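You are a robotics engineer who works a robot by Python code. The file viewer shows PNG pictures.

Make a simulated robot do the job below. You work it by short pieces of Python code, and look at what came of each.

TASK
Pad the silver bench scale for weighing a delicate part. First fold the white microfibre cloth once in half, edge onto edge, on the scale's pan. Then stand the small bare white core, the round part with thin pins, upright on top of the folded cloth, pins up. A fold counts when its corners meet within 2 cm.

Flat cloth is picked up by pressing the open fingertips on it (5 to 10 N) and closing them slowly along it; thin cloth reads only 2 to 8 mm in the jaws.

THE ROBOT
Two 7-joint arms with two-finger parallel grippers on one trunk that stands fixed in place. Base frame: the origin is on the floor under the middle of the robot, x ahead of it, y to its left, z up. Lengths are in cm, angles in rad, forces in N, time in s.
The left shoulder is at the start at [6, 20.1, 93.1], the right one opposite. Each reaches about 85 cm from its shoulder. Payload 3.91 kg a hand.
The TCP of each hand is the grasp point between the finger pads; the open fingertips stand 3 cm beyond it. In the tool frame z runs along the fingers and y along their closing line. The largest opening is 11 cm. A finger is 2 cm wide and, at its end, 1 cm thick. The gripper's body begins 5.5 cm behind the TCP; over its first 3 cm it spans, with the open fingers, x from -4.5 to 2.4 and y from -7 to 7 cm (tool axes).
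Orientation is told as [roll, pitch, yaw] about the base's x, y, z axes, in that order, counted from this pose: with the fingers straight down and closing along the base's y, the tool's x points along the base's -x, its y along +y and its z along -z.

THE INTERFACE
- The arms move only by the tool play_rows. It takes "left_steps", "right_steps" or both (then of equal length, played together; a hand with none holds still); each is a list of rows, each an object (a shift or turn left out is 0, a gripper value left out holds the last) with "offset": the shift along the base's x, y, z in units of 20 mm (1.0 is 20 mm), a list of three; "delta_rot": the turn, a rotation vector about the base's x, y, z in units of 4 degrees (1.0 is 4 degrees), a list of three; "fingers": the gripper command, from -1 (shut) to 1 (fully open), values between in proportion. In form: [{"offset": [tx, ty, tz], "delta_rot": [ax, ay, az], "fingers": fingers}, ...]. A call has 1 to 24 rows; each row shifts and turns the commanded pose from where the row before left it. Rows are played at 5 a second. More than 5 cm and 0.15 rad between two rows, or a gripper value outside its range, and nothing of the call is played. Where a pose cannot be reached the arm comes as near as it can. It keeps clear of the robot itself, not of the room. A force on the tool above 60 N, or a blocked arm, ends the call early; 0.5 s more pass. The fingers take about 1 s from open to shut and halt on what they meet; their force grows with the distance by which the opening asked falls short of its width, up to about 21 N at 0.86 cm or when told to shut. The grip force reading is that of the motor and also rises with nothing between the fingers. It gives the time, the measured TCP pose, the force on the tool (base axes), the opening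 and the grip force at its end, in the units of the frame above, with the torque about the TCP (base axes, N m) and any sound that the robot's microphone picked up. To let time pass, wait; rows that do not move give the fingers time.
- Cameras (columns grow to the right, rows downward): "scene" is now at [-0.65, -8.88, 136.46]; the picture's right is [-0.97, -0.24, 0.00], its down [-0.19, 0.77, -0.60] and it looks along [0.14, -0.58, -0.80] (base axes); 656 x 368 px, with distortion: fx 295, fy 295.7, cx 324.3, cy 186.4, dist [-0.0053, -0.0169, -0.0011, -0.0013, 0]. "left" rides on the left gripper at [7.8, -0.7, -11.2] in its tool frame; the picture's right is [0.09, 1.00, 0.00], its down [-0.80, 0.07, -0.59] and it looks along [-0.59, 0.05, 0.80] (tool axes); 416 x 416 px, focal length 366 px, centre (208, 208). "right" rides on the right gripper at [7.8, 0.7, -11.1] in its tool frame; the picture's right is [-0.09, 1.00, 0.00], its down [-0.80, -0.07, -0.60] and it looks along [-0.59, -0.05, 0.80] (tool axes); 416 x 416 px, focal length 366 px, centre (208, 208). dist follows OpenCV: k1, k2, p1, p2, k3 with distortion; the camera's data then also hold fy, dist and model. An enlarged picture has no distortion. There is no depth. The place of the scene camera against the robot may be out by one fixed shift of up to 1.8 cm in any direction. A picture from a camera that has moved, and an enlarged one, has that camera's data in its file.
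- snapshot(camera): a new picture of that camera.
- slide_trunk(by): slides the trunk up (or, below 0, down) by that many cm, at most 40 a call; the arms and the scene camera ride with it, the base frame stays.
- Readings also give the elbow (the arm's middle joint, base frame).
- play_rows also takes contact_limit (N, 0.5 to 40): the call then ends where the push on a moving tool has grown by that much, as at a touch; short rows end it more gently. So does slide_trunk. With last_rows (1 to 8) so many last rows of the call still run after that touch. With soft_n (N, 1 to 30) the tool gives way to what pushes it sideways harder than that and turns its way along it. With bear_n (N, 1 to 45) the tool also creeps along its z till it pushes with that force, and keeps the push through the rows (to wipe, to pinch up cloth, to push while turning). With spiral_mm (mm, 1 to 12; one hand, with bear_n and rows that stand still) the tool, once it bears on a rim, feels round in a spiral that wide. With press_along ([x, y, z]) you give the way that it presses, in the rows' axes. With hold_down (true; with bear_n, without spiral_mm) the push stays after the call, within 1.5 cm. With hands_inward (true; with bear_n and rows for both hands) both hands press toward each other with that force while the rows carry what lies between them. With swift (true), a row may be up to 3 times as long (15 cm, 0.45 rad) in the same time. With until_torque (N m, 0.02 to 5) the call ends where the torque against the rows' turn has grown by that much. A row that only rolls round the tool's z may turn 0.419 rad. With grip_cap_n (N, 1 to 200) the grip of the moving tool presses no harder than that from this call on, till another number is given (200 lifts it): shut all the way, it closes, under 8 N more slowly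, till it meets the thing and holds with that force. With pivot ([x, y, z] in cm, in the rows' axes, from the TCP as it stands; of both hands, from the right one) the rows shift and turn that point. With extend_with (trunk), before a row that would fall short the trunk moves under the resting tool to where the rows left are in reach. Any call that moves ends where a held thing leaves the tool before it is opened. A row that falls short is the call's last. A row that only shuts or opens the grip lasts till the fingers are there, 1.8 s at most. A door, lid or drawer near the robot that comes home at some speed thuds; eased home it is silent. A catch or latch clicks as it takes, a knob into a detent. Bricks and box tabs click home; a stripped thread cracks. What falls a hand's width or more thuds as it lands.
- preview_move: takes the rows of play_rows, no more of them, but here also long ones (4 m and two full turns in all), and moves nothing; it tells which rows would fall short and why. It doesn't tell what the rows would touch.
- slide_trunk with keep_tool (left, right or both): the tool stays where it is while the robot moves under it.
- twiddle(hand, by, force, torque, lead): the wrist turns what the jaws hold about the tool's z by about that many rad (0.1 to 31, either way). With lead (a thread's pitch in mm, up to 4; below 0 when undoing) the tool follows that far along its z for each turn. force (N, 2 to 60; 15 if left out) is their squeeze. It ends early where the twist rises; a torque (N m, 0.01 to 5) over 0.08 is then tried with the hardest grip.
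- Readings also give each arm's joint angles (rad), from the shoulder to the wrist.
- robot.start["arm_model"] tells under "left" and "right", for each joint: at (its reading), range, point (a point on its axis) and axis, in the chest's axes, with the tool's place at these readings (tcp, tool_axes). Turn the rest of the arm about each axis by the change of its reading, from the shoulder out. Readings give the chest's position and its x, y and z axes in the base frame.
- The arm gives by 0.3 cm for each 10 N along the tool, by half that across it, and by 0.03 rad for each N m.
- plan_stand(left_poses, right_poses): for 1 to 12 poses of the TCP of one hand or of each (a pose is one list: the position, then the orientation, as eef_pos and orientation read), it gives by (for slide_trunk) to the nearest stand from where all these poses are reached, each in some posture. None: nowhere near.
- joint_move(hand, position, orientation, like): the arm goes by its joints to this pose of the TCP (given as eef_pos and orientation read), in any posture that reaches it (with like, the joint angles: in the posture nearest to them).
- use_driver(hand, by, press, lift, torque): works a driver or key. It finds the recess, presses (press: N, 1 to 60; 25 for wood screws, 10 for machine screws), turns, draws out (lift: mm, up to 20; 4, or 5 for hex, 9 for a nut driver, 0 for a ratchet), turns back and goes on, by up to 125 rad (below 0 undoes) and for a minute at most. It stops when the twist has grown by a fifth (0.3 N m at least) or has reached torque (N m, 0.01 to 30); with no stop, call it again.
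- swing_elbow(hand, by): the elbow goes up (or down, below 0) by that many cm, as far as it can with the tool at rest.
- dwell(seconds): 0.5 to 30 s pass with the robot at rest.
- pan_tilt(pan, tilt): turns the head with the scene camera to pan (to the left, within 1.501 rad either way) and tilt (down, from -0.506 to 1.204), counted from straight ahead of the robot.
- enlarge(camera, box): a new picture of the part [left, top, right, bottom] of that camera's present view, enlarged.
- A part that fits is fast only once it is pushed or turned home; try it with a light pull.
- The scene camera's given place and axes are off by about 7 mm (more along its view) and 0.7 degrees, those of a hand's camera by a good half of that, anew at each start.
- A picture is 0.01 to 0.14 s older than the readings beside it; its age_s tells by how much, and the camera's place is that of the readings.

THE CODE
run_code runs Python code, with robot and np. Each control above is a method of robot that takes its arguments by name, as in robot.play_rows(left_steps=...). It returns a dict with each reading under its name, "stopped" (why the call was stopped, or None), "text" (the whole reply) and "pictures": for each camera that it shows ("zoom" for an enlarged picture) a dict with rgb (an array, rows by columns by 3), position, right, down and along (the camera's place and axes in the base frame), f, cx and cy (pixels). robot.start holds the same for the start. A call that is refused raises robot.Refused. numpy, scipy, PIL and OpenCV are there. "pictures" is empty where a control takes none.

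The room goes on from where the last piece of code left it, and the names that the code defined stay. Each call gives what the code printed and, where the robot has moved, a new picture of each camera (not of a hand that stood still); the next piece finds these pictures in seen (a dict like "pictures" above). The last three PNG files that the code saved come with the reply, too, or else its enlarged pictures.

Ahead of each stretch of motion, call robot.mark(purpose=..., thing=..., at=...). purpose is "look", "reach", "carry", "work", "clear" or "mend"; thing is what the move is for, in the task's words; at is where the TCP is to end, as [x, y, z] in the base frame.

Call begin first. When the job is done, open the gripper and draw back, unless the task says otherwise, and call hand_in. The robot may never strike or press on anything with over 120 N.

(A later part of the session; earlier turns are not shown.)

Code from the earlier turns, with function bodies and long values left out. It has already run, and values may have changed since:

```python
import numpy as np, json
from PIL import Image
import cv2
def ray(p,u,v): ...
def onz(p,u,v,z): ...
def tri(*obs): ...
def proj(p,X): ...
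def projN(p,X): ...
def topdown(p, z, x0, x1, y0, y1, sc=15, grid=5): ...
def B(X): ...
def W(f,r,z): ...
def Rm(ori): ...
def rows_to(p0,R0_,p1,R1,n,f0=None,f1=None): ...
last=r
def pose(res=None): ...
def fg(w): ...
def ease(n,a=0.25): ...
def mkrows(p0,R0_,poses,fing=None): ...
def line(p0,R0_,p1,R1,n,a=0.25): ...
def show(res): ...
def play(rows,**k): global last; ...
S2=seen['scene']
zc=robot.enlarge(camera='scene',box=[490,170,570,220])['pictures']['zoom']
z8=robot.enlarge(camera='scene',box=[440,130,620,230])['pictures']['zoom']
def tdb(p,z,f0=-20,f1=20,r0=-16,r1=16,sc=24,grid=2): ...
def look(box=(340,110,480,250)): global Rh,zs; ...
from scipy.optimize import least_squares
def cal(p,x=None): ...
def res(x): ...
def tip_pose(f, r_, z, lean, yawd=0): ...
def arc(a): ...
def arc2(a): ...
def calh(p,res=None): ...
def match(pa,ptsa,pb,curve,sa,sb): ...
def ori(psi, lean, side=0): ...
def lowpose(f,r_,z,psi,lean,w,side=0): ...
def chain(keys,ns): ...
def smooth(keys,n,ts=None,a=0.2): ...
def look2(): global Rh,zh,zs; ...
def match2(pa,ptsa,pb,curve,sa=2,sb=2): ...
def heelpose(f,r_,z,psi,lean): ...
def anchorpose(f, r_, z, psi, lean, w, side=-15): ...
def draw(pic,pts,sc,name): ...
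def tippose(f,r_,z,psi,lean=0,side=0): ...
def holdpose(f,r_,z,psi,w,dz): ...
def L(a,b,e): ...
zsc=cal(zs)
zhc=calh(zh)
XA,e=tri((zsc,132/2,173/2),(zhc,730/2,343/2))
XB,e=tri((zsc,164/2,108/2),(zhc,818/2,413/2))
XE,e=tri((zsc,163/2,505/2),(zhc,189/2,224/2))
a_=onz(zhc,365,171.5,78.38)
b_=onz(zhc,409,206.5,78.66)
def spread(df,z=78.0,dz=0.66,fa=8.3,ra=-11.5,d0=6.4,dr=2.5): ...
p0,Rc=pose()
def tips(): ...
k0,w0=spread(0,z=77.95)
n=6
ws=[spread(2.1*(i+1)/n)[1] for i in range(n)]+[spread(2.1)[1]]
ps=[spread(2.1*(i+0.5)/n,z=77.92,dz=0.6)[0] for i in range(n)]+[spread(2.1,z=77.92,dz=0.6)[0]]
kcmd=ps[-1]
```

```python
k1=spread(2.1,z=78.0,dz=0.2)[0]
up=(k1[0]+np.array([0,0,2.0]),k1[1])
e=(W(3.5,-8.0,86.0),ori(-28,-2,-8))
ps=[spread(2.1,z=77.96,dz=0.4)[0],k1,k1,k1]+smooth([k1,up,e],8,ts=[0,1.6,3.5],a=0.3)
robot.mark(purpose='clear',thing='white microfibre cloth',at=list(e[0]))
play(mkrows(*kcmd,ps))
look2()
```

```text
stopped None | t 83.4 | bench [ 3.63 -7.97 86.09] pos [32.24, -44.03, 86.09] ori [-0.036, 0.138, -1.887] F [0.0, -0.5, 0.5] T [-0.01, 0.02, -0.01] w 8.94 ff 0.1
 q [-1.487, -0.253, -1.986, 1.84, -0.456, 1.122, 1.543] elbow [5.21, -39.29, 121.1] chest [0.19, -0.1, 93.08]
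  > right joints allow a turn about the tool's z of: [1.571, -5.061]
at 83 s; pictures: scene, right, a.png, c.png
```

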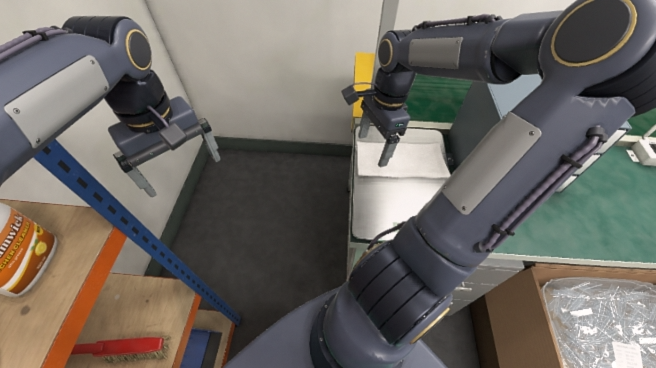

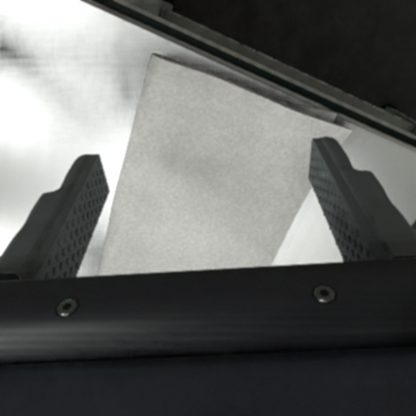

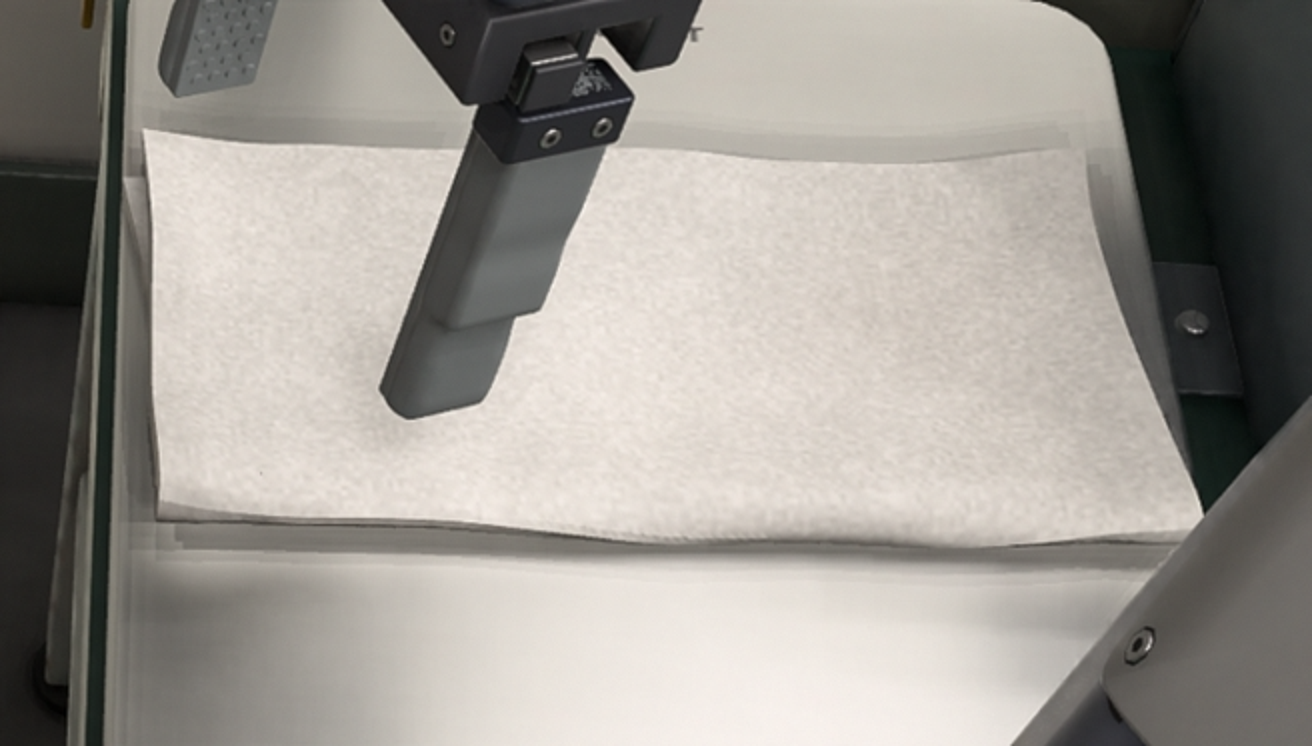

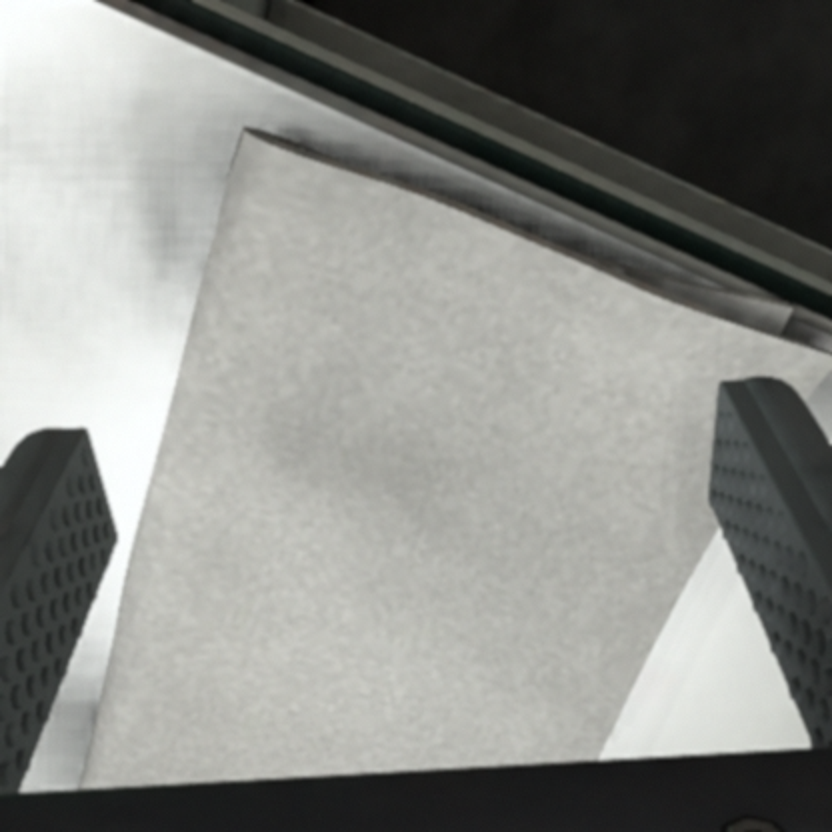

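```python
zq=robot.enlarge(camera='right',box=[300,90,380,170])['pictures']['zoom']
zz=robot.enlarge(camera='scene',box=[350,135,382,156])['pictures']['zoom']
Image.fromarray(zq['rgb']).resize((832,832),Image.BICUBIC).save('c.png')
Image.fromarray(zz['rgb']).resize((1312,746),Image.BICUBIC).save('a.png')
zsc=cal(zs);Rhc=calh(Rh)
print('A',B(onz(zsc,122/2,177/2,78.42)),'B',B(onz(zsc,143/2,128/2,78.68)),'C',B(onz(zsc,1085/2,148/2,78.7)),'E',B(onz(zsc,158/2,518/2,78.5)),'Er',B(onz(zsc,1205/2,535/2,78.5)))
print(tri((zsc,122/2,177/2),(Rhc,336.8,113.3)),tri((zsc,143/2,128/2),(Rhc,351.5,131)))
```

```text
A [  9.07 -12.1   78.42] B [ 10.41 -11.69  78.68] C [11.86  9.92 78.7 ] E [ -0.79 -10.97  78.5 ] Er [ 0.91 11.09 78.5 ]
(array([ 39.  , -45.1 ,  78.38]), [0.04, 0.04]) (array([ 39.38, -46.07,  79.04]), [0.05, 0.05])
at 83 s; pictures: c.png, a.png
```

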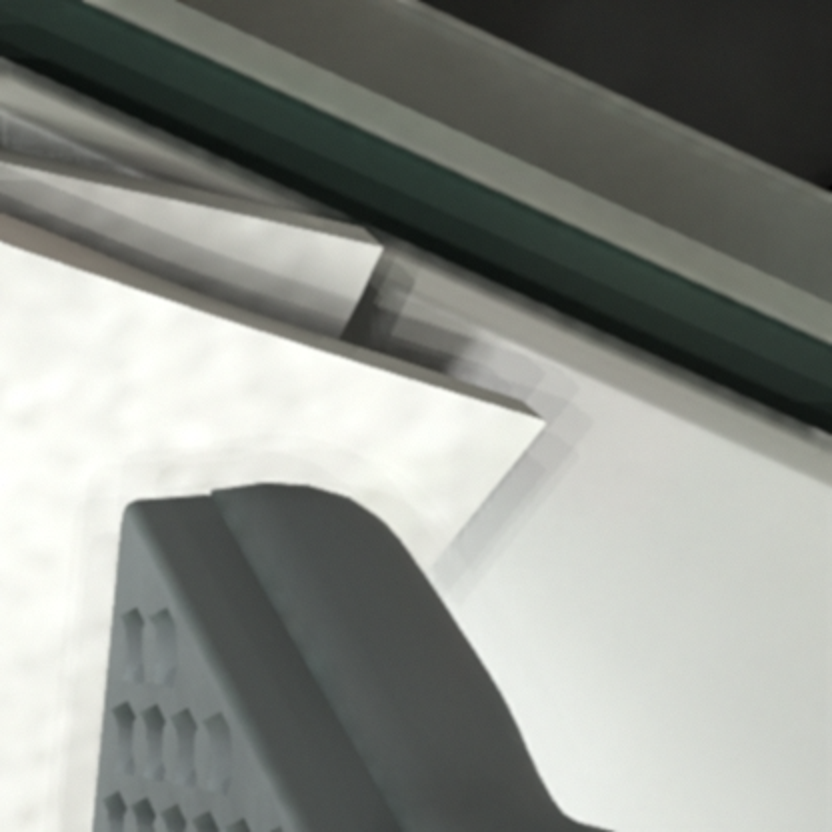

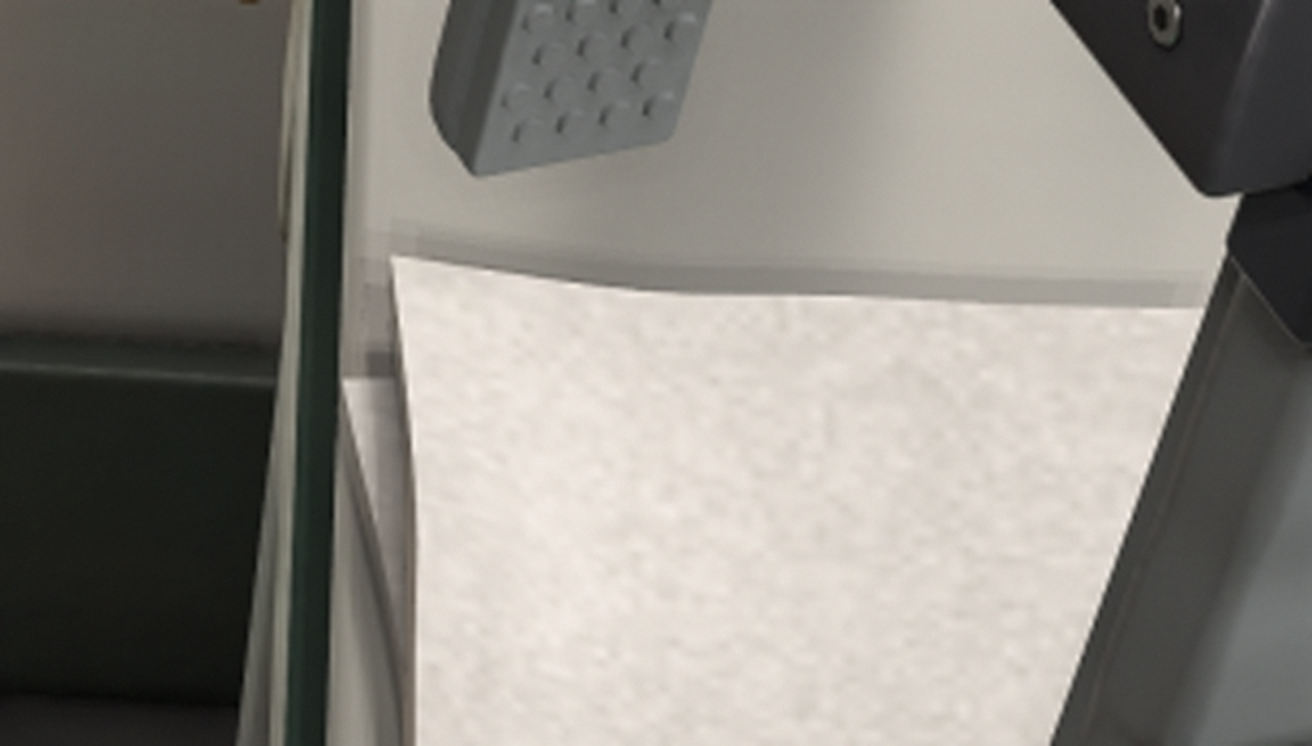

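```python
zqc=calh(zq);zzc=cal(zz)
XA,e=tri((zzc,343/2,379/2),(zqc,383/2,245/2));XB,e2=tri((zzc,391/2,255/2),(zqc,545/2,423/2));print(B(XA),B(XB),e,e2,np.linalg.norm(XA-XB))
c=cal(zc)
rim=[(372,490),(385,445),(430,420),(490,418),(545,440),(610,490),(645,545),(645,570),(440,595),(400,555)]
for zt in (76.5,76.8):
    P=np.array([B(onz(c,u/2,v/2,zt))[:2] for u,v in rim])
    o=least_squares(lambda x:np.hypot(*(P-x[:2]).T)-x[2],[P[:,0].mean(),P[:,1].mean(),2]);print(zt,o.x,o.fun)
for base,top in [((445,490),(660,267)),((505,458),(722,232)),((493,560),(714,343)),((592,508),(816,285)),((590,560),(815,352))]:
    b=onz(c,base[0]/2,base[1]/2,77.0);o_,d=ray(c,top[0]/2,top[1]/2);t=((b-o_)[:2]@d[:2])/(d[:2]@d[:2]);print(B(b),B(o_+t*d))
# handle
c8=cal(z8)
for uv in [(720,464),(796,466)]:
    print([B(onz(c8,uv[0]/2,uv[1]/2,z)) for z in (78.5,79.5)])
print('handle root',[B(onz(c8,690/2,398/2,z)) for z in (78.5,79.5)])
```

```text
[  9.15 -12.03  78.34] [ 10.16 -11.67  78.94] [0.02, 0.02] [0.04, 0.04] 1.2344632594079983
76.5 [-4.28 27.29  2.01] [-0.01  0.01  0.    0.04 -0.03 -0.04  0.03 -0.    0.01 -0.02]
76.8 [-4.49 27.07  2.  ] [-0.01  0.01  0.    0.04 -0.03 -0.04  0.03 -0.    0.01 -0.02]
[-4.08 26.13 77.  ] [-4.02 26.07 82.99]
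[-3.37 27.24 77.  ] [-3.29 27.16 83.  ]
[-5.32 26.51 77.  ] [-5.28 26.47 82.94]
[-4.2  28.32 77.  ] [-4.11 28.24 82.97]
[-5.18 28.01 77.  ] [-5.18 28.01 82.77]
[array([-1.74, 31.75, 78.5 ]), array([-2.5 , 30.92, 79.5 ])]
[array([-1.58, 34.22, 78.5 ]), array([-2.34, 33.35, 79.5 ])]
handle root [array([ 0.96, 31.63, 78.5 ]), array([ 0.15, 30.81, 79.5 ])]
at 83 s; pictures: none, as the robot has not moved
```

```python
p0,Rc=pose()
hover=tippose(-5.6,27.2,85.0,-90,0,12)
k=[(p0,Rc),tippose(-3,-1,86.5,-62,0,0),tippose(-8.5,10,87.5,-88,0,8),tippose(-8.5,21,87.0,-90,0,12),hover]
robot.mark(purpose='reach',thing='white core',at=list(tippose(-4,27.2,76.5,-90,0,12)[0]))
n=20
ps=smooth(k,n,ts=[0,5,9.5,13,16.5],a=0.2)
rows=mkrows(p0,Rc,ps,[fg(8.94+(6.0-8.94)*min(1,(i+1)/8)) for i in range(n)])
print(robot.preview_move(right_steps=rows+mkrows(*hover,[tippose(-4,27.2,76.5,-90,0,12)]))['text'])
# clearance of the hand's body from the cabinet (r>13.7, f>-2.1 incl. handles, z<96.5)
cs=np.array([[x,y,z] for x,y in [(-2.4,7),(-2.4,-7),(-4.5,3),(-4.5,-3),(2.4,7),(2.4,-7)] for z in(-5.5,-12)])
for p_,R_ in ps:
    Q=np.array([B(p_+R_@c_) for c_ in cs]);print(B(p_),round(float(np.min(np.maximum(13.7-Q[:,1],-2.1-Q[:,0]))),1))
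```

```text
every row is in reach
[ 3.34 -7.78 86.29] 14.8
[ 2.71 -7.33 86.71] 14.2
[ 1.77 -6.53 87.32] 13.2
[ 0.5  -5.28 88.07] 11.8
[-0.8  -3.81 88.72] 10.2
[-2.1  -2.19 89.24] 8.6
[-3.42 -0.44 89.6 ] 6.8
[-5.01  1.62 89.91] 4.7
[-6.67  3.99 90.17] 4.4
[-8.06  6.56 90.37] 3.5
[-8.85  9.25 90.47] 3.2
[-8.99 12.16 90.44] 3.4
[-9.06 15.52 90.32] 3.4
[-9.11 18.78 90.13] 3.6
[-9.11 21.36 89.89] 3.8
[-8.72 23.45 89.5 ] 3.4
[-7.89 25.23 88.95] 2.5
[-7.08 26.34 88.46] 1.7
[-6.5  26.95 88.11] 1.1
[-6.22 27.2  87.93] 0.9
at 83 s; pictures: scene
```

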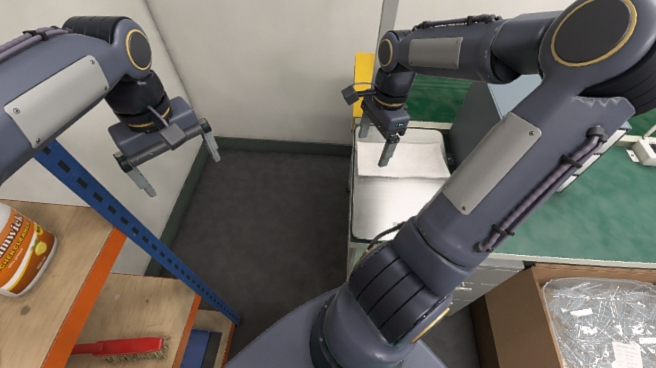

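```python
play(rows)
Rh=robot.snapshot(camera='right')['pictures']['right']
zh=robot.enlarge(camera='right',box=[100,20,320,240])['pictures']['zoom']
Image.fromarray(zh['rgb']).resize((832,832),Image.BICUBIC).save('c.png')
zs=robot.enlarge(camera='scene',box=[352,130,452,196])['pictures']['zoom']
Image.fromarray(zs['rgb']).resize((1312,746),Image.BICUBIC).save('a.png')
```

```text
stopped None | t 87.7 | bench [-6.3  27.2  87.89] pos [0.13, -61.49, 87.89] ori [0.003, -0.206, -0.798] F [-0.1, -0.2, -0.1] T [-0.04, -0.03, -0.01] w 6.02 ff 0.0
 q [-0.271, -0.091, -2.051, 1.74, 0.215, 0.918, -1.121] elbow [3.08, -32.48, 124.49] chest [-0.0, -0.2, 93.14]
  > right joints allow a turn about the tool's z of: [4.189, -2.967]
at 88 s; pictures: scene, right, c.png, a.png
```

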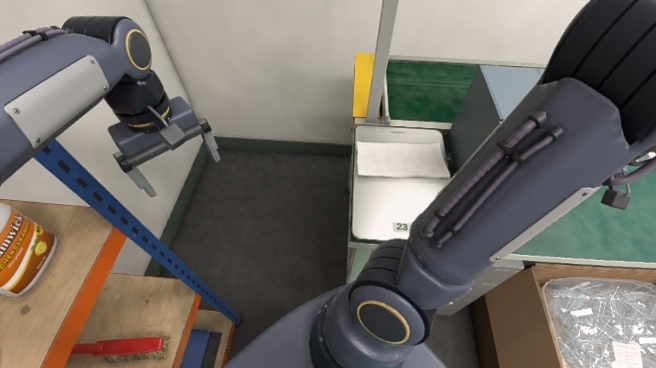

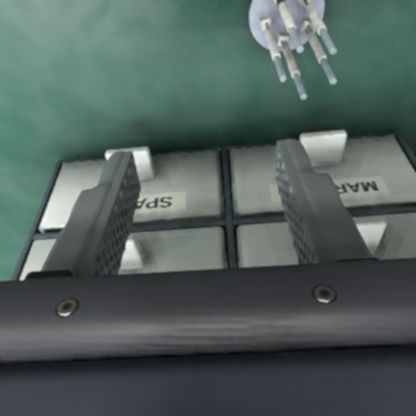

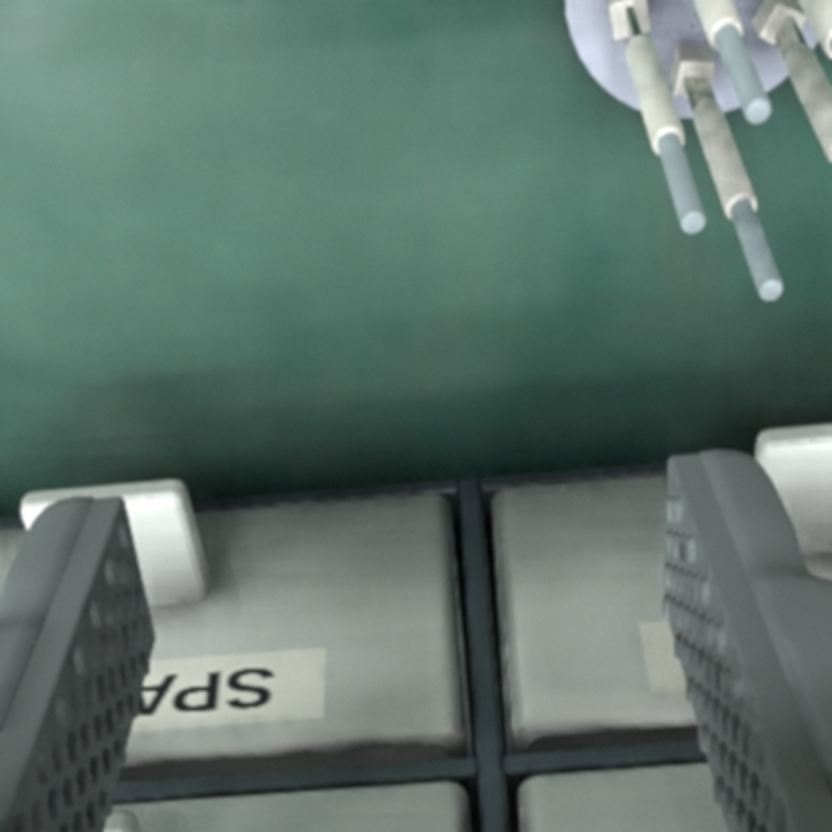

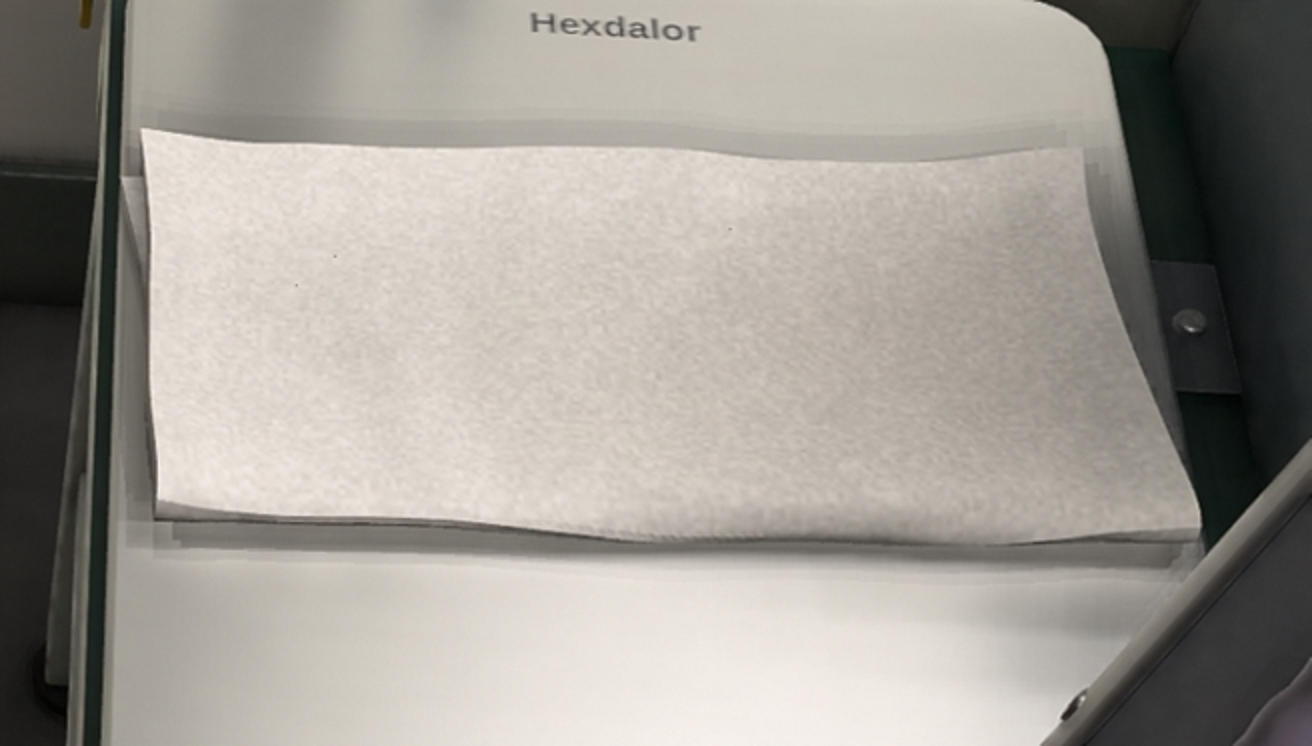

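```python
zq=robot.enlarge(camera='right',box=[230,0,350,120])['pictures']['zoom']
Image.fromarray(zq['rgb']).resize((832,832),Image.BICUBIC).save('c.png')
c=cal(zc);Rhc=calh(Rh)
tops_s=[(660,267),(722,232),(714,343),(816,285),(815,352)]
tops_h=[(333.5,51.5),(333,81),(300,49),(303.5,96.5),(283,78.5)]
for a in tops_s:
    r_=[tri((c,a[0]/2,a[1]/2),(Rhc,*b)) for b in tops_h]
    print(a,[(B(X).tolist().__repr__() if False else np.round(B(X),1).tolist(),e[0]) for X,e in r_])
print('divider',tri((cal(z8),497/2,433/2),(Rhc,224.5,148)),B(tri((cal(z8),497/2,433/2),(Rhc,224.5,148))[0]))
```

```text
(660, 267) [([-9.5, 22.4, 87.2], 1.83), ([-8.9, 22.5, 87.0], 1.4), ([-9.1, 23.1, 86.4], 2.03), ([-8.0, 23.2, 86.1], 1.25), ([-8.1, 23.7, 85.5], 1.65)]
(722, 232) [([-9.8, 22.7, 88.1], 2.0), ([-9.2, 22.7, 87.9], 1.6), ([-9.5, 23.3, 87.4], 2.18), ([-8.4, 23.4, 87.1], 1.47), ([-8.4, 23.8, 86.6], 1.84)]
(714, 343) [([-10.2, 22.7, 87.4], 1.29), ([-9.7, 22.7, 87.3], 0.88), ([-9.8, 23.4, 86.5], 1.48), ([-8.9, 23.4, 86.4], 0.74), ([-8.8, 23.9, 85.8], 1.11)]
(816, 285) [([-10.6, 23.1, 88.8], 1.59), ([-10.1, 23.1, 88.7], 1.23), ([-10.3, 23.7, 88.1], 1.75), ([-9.4, 23.7, 88.0], 1.1), ([-9.4, 24.1, 87.5], 1.43)]
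(815, 352) [([-10.9, 23.1, 88.4], 1.17), ([-10.4, 23.1, 88.4], 0.8), ([-10.5, 23.7, 87.7], 1.33), ([-9.7, 23.8, 87.6], 0.67), ([-9.7, 24.2, 87.1], 1.0)]
divider (array([  5.53, -65.67,  76.31]), [0.05, 0.05]) [ 0.46 26.26 76.31]
at 88 s; pictures: c.png
```

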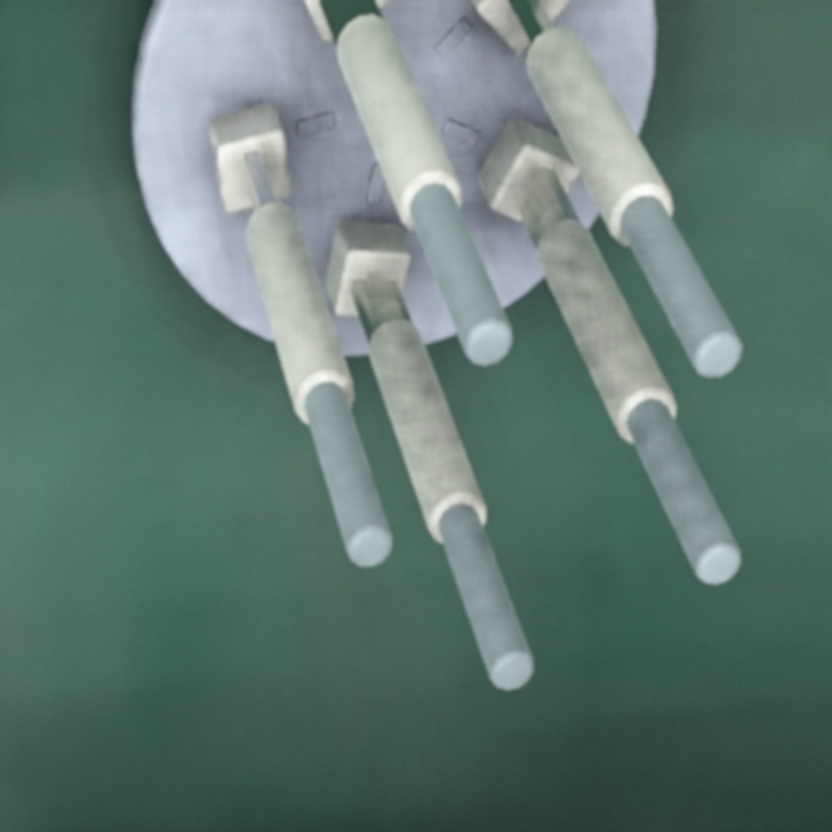

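```python
zqc=calh(zq)
rim=[(133,130),(150,220),(195,290),(260,335),(360,355),(520,300),(600,205),(645,110),(657,40),(145,40)]
P=np.array([B(onz(zqc,u/2,v/2,76.6))[:2] for u,v in rim])
o=least_squares(lambda x:np.hypot(*(P-x[:2]).T)-x[2],[P[:,0].mean(),P[:,1].mean(),2]);print('now',o.x,o.fun)
for base,top in [((250,165),(370,546)),((370,270),(511,670)),((528,170),(717,563))]:
    b=onz(zqc,base[0]/2,base[1]/2,77.1);o_,d=ray(zqc,top[0]/2,top[1]/2);t=((b-o_)[:2]@d[:2])/(d[:2]@d[:2]);print(B(b),B(o_+t*d))
print('cam',B(Rh['position']))
print(proj(cal(S2),W(o.x[0],o.x[1],76.6)),proj(cal(S2),W(-4.3,27.2,76.6)))
im=S2['rgb'].copy()
for X in (W(o.x[0],o.x[1],76.6),W(-4.3,27.2,76.6)):
    u,v=proj(cal(S2),X);cv2.circle(im,(int(u),int(v)),2,(255,0,0),-1)
Sn=robot.snapshot(camera='scene')['pictures']['scene']
Image.fromarray(np.hstack([im[130:280,430:620],Sn['rgb'][130:280,430:620]])).resize((1520,600),Image.BICUBIC).save('a.png')
Image.fromarray(Rh['rgb']).resize((832,832),Image.BICUBIC).save('c.png')
```

```text
now [-8.5  22.49  1.98] [-0.    0.   -0.   -0.01  0.    0.03 -0.03 -0.01  0.01  0.  ]
[-8.33 23.62 77.1 ] [-8.34 23.6  82.8 ]
[-7.44 22.66 77.1 ] [-7.44 22.67 82.88]
[-8.09 21.5  77.1 ] [-8.09 21.5  82.93]
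cam [-16.3   26.5   97.22]
[504.63 219.38] [520.59 205.21]
at 88 s; pictures: a.png, c.png
```

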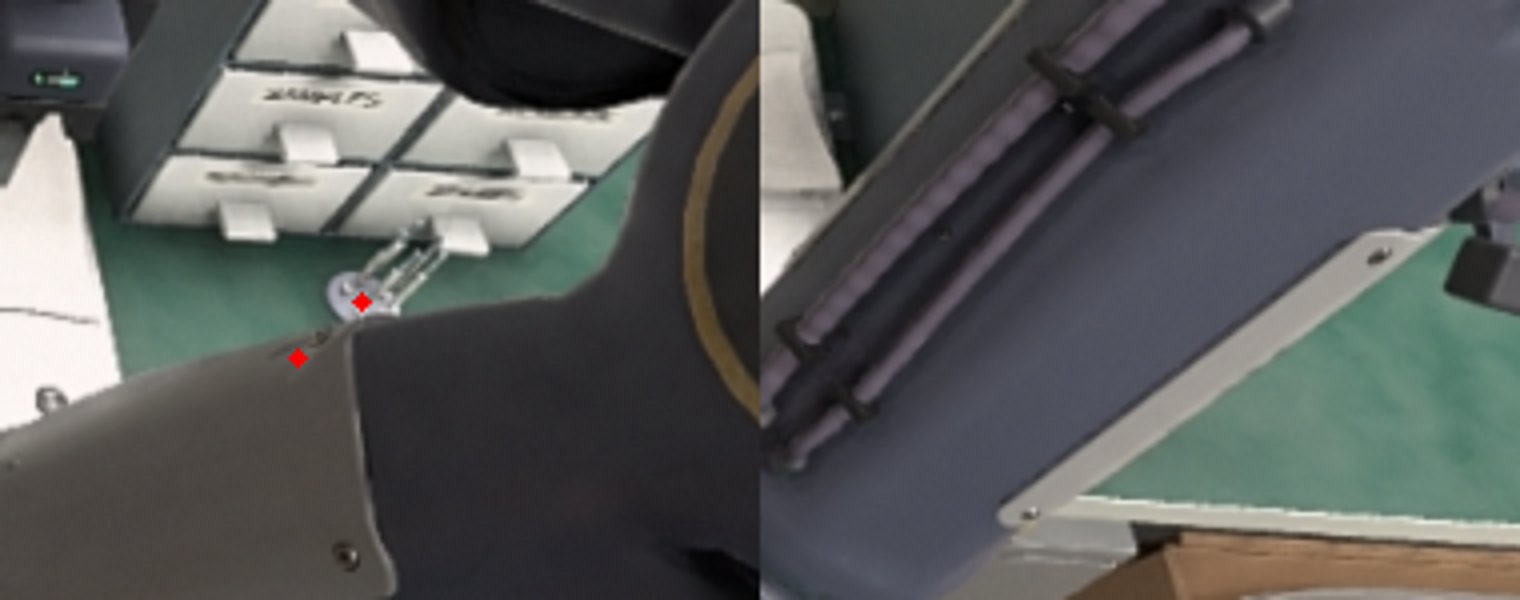

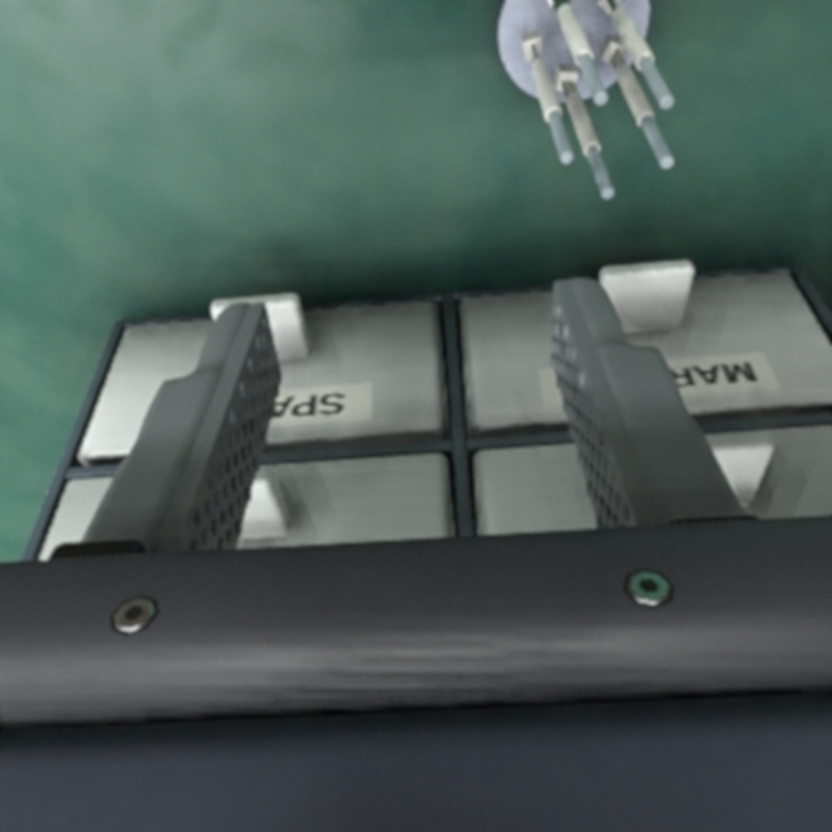

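```python
p0,Rc=pose()
cf,cr=-8.5,22.5
k=[(p0,Rc),tippose(cf+0.3,cr+0.5,85.0,-90,0,3),tippose(cf,cr,83.6,-90,0,0),tippose(cf,cr,80.0,-90,0,0)]
robot.mark(purpose='reach',thing='white core',at=list(tippose(cf,cr,76.35,-90)[0]))
play(mkrows(p0,Rc,smooth(k,12,ts=[0,3.5,4.7,7],a=0.25)))
Rh=robot.snapshot(camera='right')['pictures']['right']
zh=robot.enlarge(camera='right',box=[90,30,330,270])['pictures']['zoom']
Image.fromarray(zh['rgb']).resize((832,832),Image.BICUBIC).save('c.png')
```

```text
stopped None | t 90.4 | bench [-8.47 22.36 83.16] pos [2.08, -56.56, 83.16] ori [-0.004, -0.002, -0.797] F [-0.1, -0.6, -0.2] T [-0.03, -0.01, 0.0] w 6.02 ff 0.1
 q [-0.298, -0.134, -1.902, 1.895, -0.143, 0.85, -0.759] elbow [1.64, -32.96, 124.32] chest [0.01, -0.19, 93.14]
  > right joints allow a turn about the tool's z of: [3.84, -2.967]
at 90 s; pictures: scene, right, c.png
```

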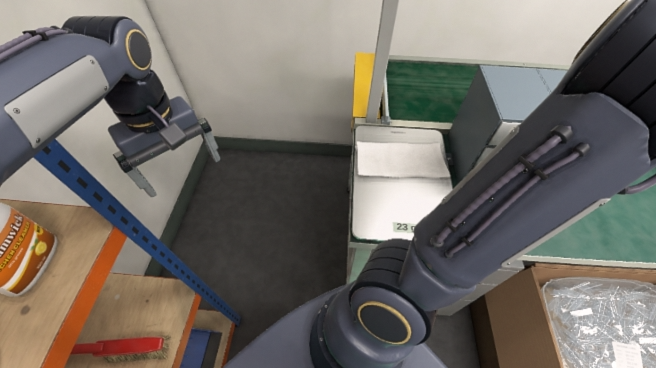

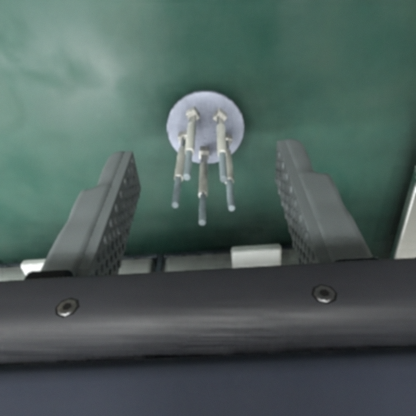

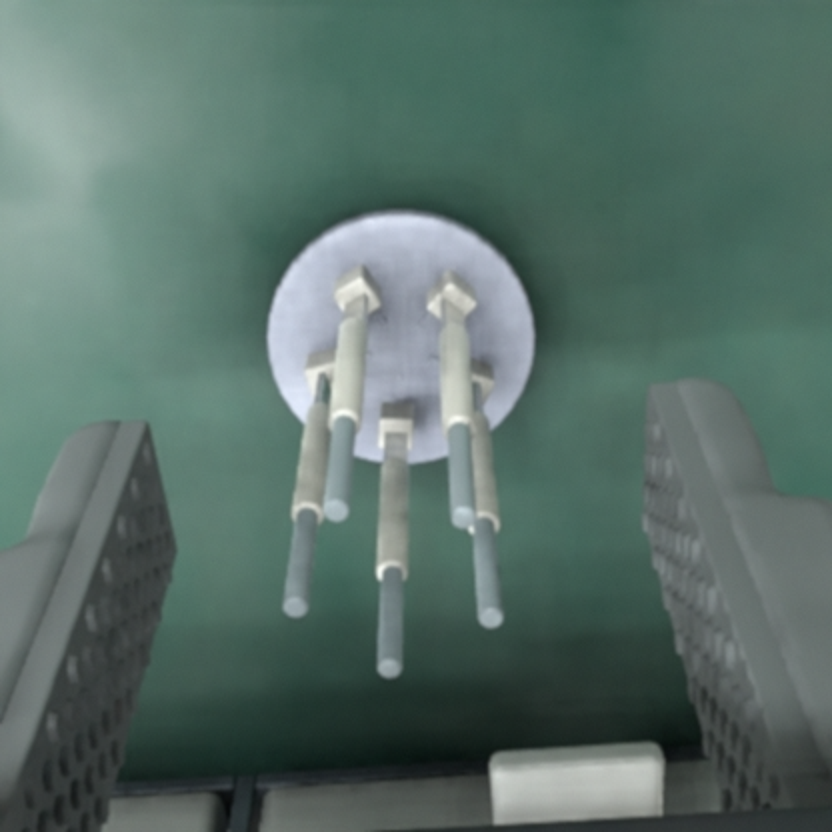

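```python
zhc=calh(zh)
rim=[(268,340),(285,270),(330,228),(400,212),(470,230),(520,280),(535,340),(520,405),(285,400),(365,459),(430,461)]
for zt in (76.4,76.6,76.8):
    P=np.array([B(onz(zhc,u/2,v/2,zt))[:2] for u,v in rim])
    o=least_squares(lambda x:np.hypot(*(P-x[:2]).T)-x[2],[P[:,0].mean(),P[:,1].mean(),2]);print(zt,o.x)
for a,b in [((370,546),(295,607)),((511,670),(389,668)),((717,563),(490,618)),((487,342),(336,511)),((717,354),(462,518))]:
    X,e=tri((zqc,a[0]/2,a[1]/2),(zhc,b[0]/2,b[1]/2));print(B(X),e)
X,e=tri((zqc,370/2,270/2),(zhc,397/2,427/2));print('block',B(X),e)
```

```text
76.4 [-8.41 22.52  2.03]
76.6 [-8.5  22.51  2.01]
76.8 [-8.59 22.5   1.98]
[-8.41 23.63 82.94] [0.0, 0.0]
[-7.48 22.68 82.94] [0.0, 0.0]
[-8.11 21.51 82.96] [0.01, 0.01]
[-9.59 23.04 82.91] [0.01, 0.01]
[-9.44 21.74 82.99] [0.01, 0.01]
block [-7.46 22.67 77.16] [0.01, 0.01]
at 90 s; pictures: none, as the robot has not moved
```

```python
p0,Rc=pose()
cf,cr=-8.57,22.5
ps=[tippose(cf,cr,z,-90) for z in (79.4,78.4,77.5,77.0,76.7,76.5,76.3,76.1,75.9,75.7)]
play(mkrows(p0,Rc,ps,[fg(5.6)]*2+[fg(5.2)]*8),contact_limit=2.5)
Rh=robot.snapshot(camera='right')['pictures']['right']
zh=robot.enlarge(camera='right',box=[90,30,330,270])['pictures']['zoom']
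Image.fromarray(zh['rgb']).resize((832,832),Image.BICUBIC).save('c.png')
```

```text
stopped stopped in row 10 (right hand): the force on the tool changed by as much as was asked; the commanded pose now lies on the row's line, as far along as the tool got | t 93.4 | bench [-8.64 22.47 78.97] pos [1.88, -56.51, 78.97] ori [0.002, -0.002, -0.795] F [0.7, 0.3, -0.4] T [0.01, 0.01, 0.0] w 5.21 ff 0.0
 q [-0.473, -0.281, -2.014, 1.929, -0.349, 0.757, -0.593] elbow [-2.22, -35.4, 122.16] chest [-0.0, -0.19, 93.13]
  > right joints allow a turn about the tool's z of: [3.84, -2.967]
  > stopped in row 10 (right hand): the force on the tool changed by as much as was asked; the commanded pose now lies on the row's line, as far along as the tool got
at 93 s; pictures: scene, right, c.png
```

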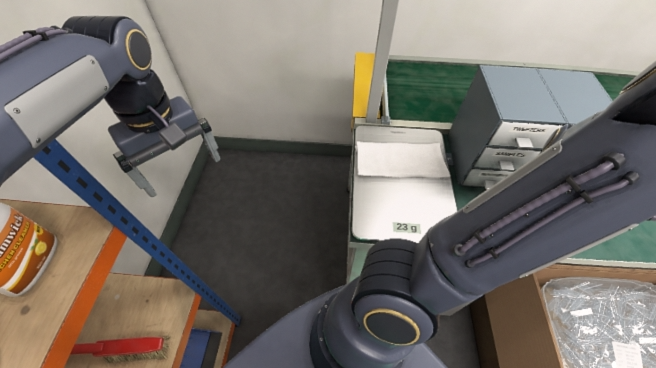

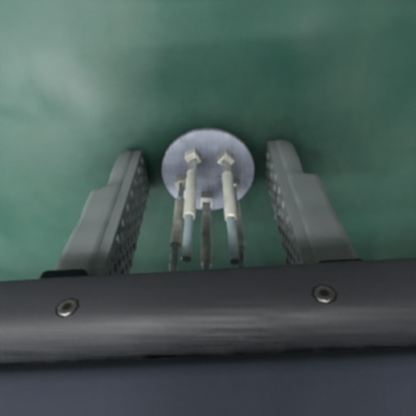

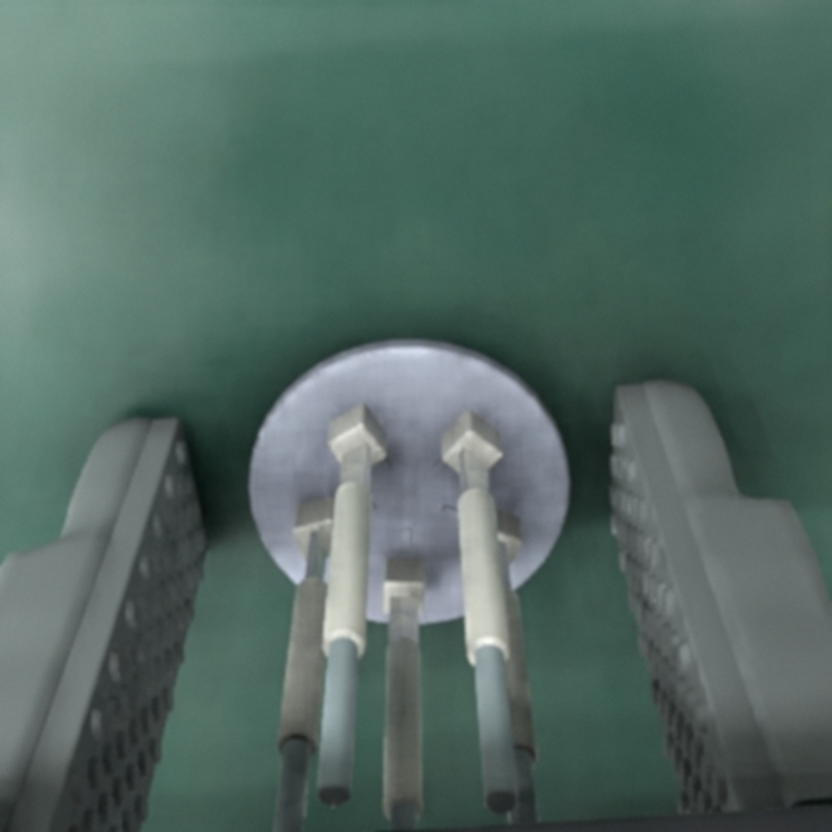

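```python
rows=[{'offset':[0,0,0.06],'fingers':fg(4.8)},{'fingers':fg(4.4)},{'fingers':fg(4.0)},{'fingers':-1.0}]
play(rows,grip_cap_n=12)
Rh=robot.snapshot(camera='right')['pictures']['right']
zh=robot.enlarge(camera='right',box=[90,30,330,270])['pictures']['zoom'];zh_grasp=zh
Image.fromarray(zh['rgb']).resize((832,832),Image.BICUBIC).save('c.png')
```

```text
stopped None | t 94.9 | bench [-8.54 22.53 79.13] pos [1.91, -56.62, 79.13] ori [0.006, 0.003, -0.796] F [0.2, -0.4, 2.3] T [0.01, -0.02, 0.01] w 3.85 ff 12.4
 q [-0.475, -0.279, -2.012, 1.923, -0.349, 0.77, -0.592] elbow [-2.22, -35.4, 122.16] chest [-0.0, -0.17, 93.15]
  > right joints allow a turn about the tool's z of: [3.84, -2.967]
at 95 s; pictures: scene, right, c.png
```

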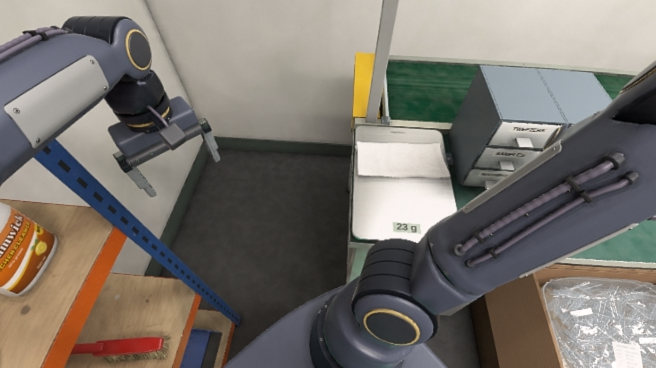

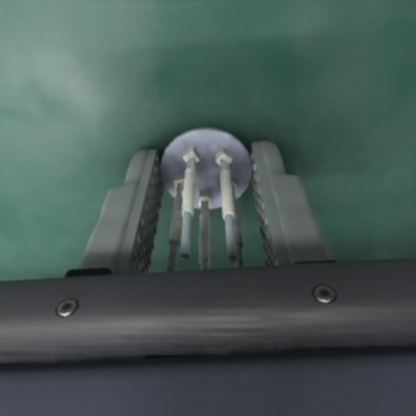

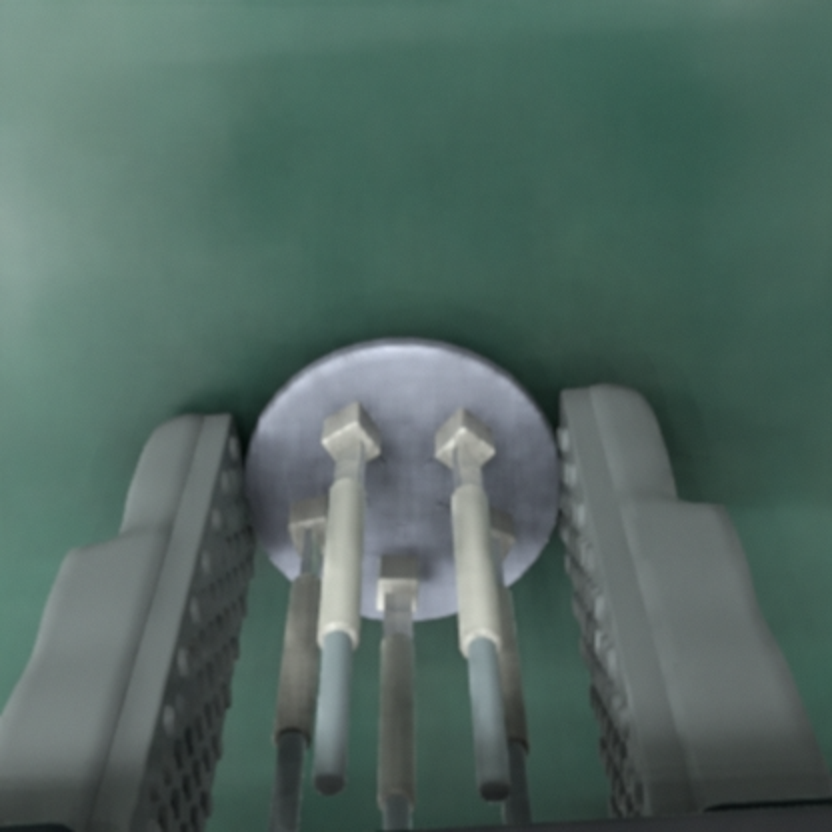

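```python
p0,Rc=pose()
tf,tr=5.4,-0.5
k=[(p0,Rc),tippose(-8.55,22.0,79.0,-90),tippose(-8.5,17,82.0,-90),tippose(-7.5,8,82.6,-90),tippose(-2.5,2.0,82.6,-90),tippose(4.0,-0.3,82.0,-90),tippose(tf,tr,80.0,-90)]
robot.mark(purpose='carry',thing='white core',at=list(tippose(tf,tr,78.85,-90)[0]))
ps=smooth(k,22,a=0.22)
rows=mkrows(p0,Rc,ps)
for p_,R_ in ps:
    Q=np.array([B(p_+R_@c_) for c_ in cs]);print(round(float(np.min(np.maximum(13.7-Q[:,1],-2.1-Q[:,0]))),1),end=' ')
pv=robot.preview_move(right_steps=rows)['text'];print(pv)
if pv.startswith('every'):
    play(rows)
    look2()
```

```text
1.9 1.9 1.9 1.9 1.9 1.9 1.9 1.8 1.6 1.3 2.4 2.5 1.8 3.3 4.5 5.4 6.1 6.7 7.0 7.1 7.2 7.2 every row is in reach
stopped None | t 99.8 | bench [ 5.38 -0.6  82.97] pos [28.19, -50.43, 82.97] ori [-0.007, -0.003, -0.796] F [0.1, 0.5, -0.6] T [0.0, 0.0, 0.05] w 3.85 ff 12.6
 q [-0.276, 0.723, -1.653, 1.871, 0.726, 1.042, -0.757] elbow [27.48, -23.18, 119.01] chest [0.21, -0.17, 93.28]
  > right joints allow a turn about the tool's z of: [4.189, -2.967]
at 100 s; pictures: scene, right, a.png, c.png
```

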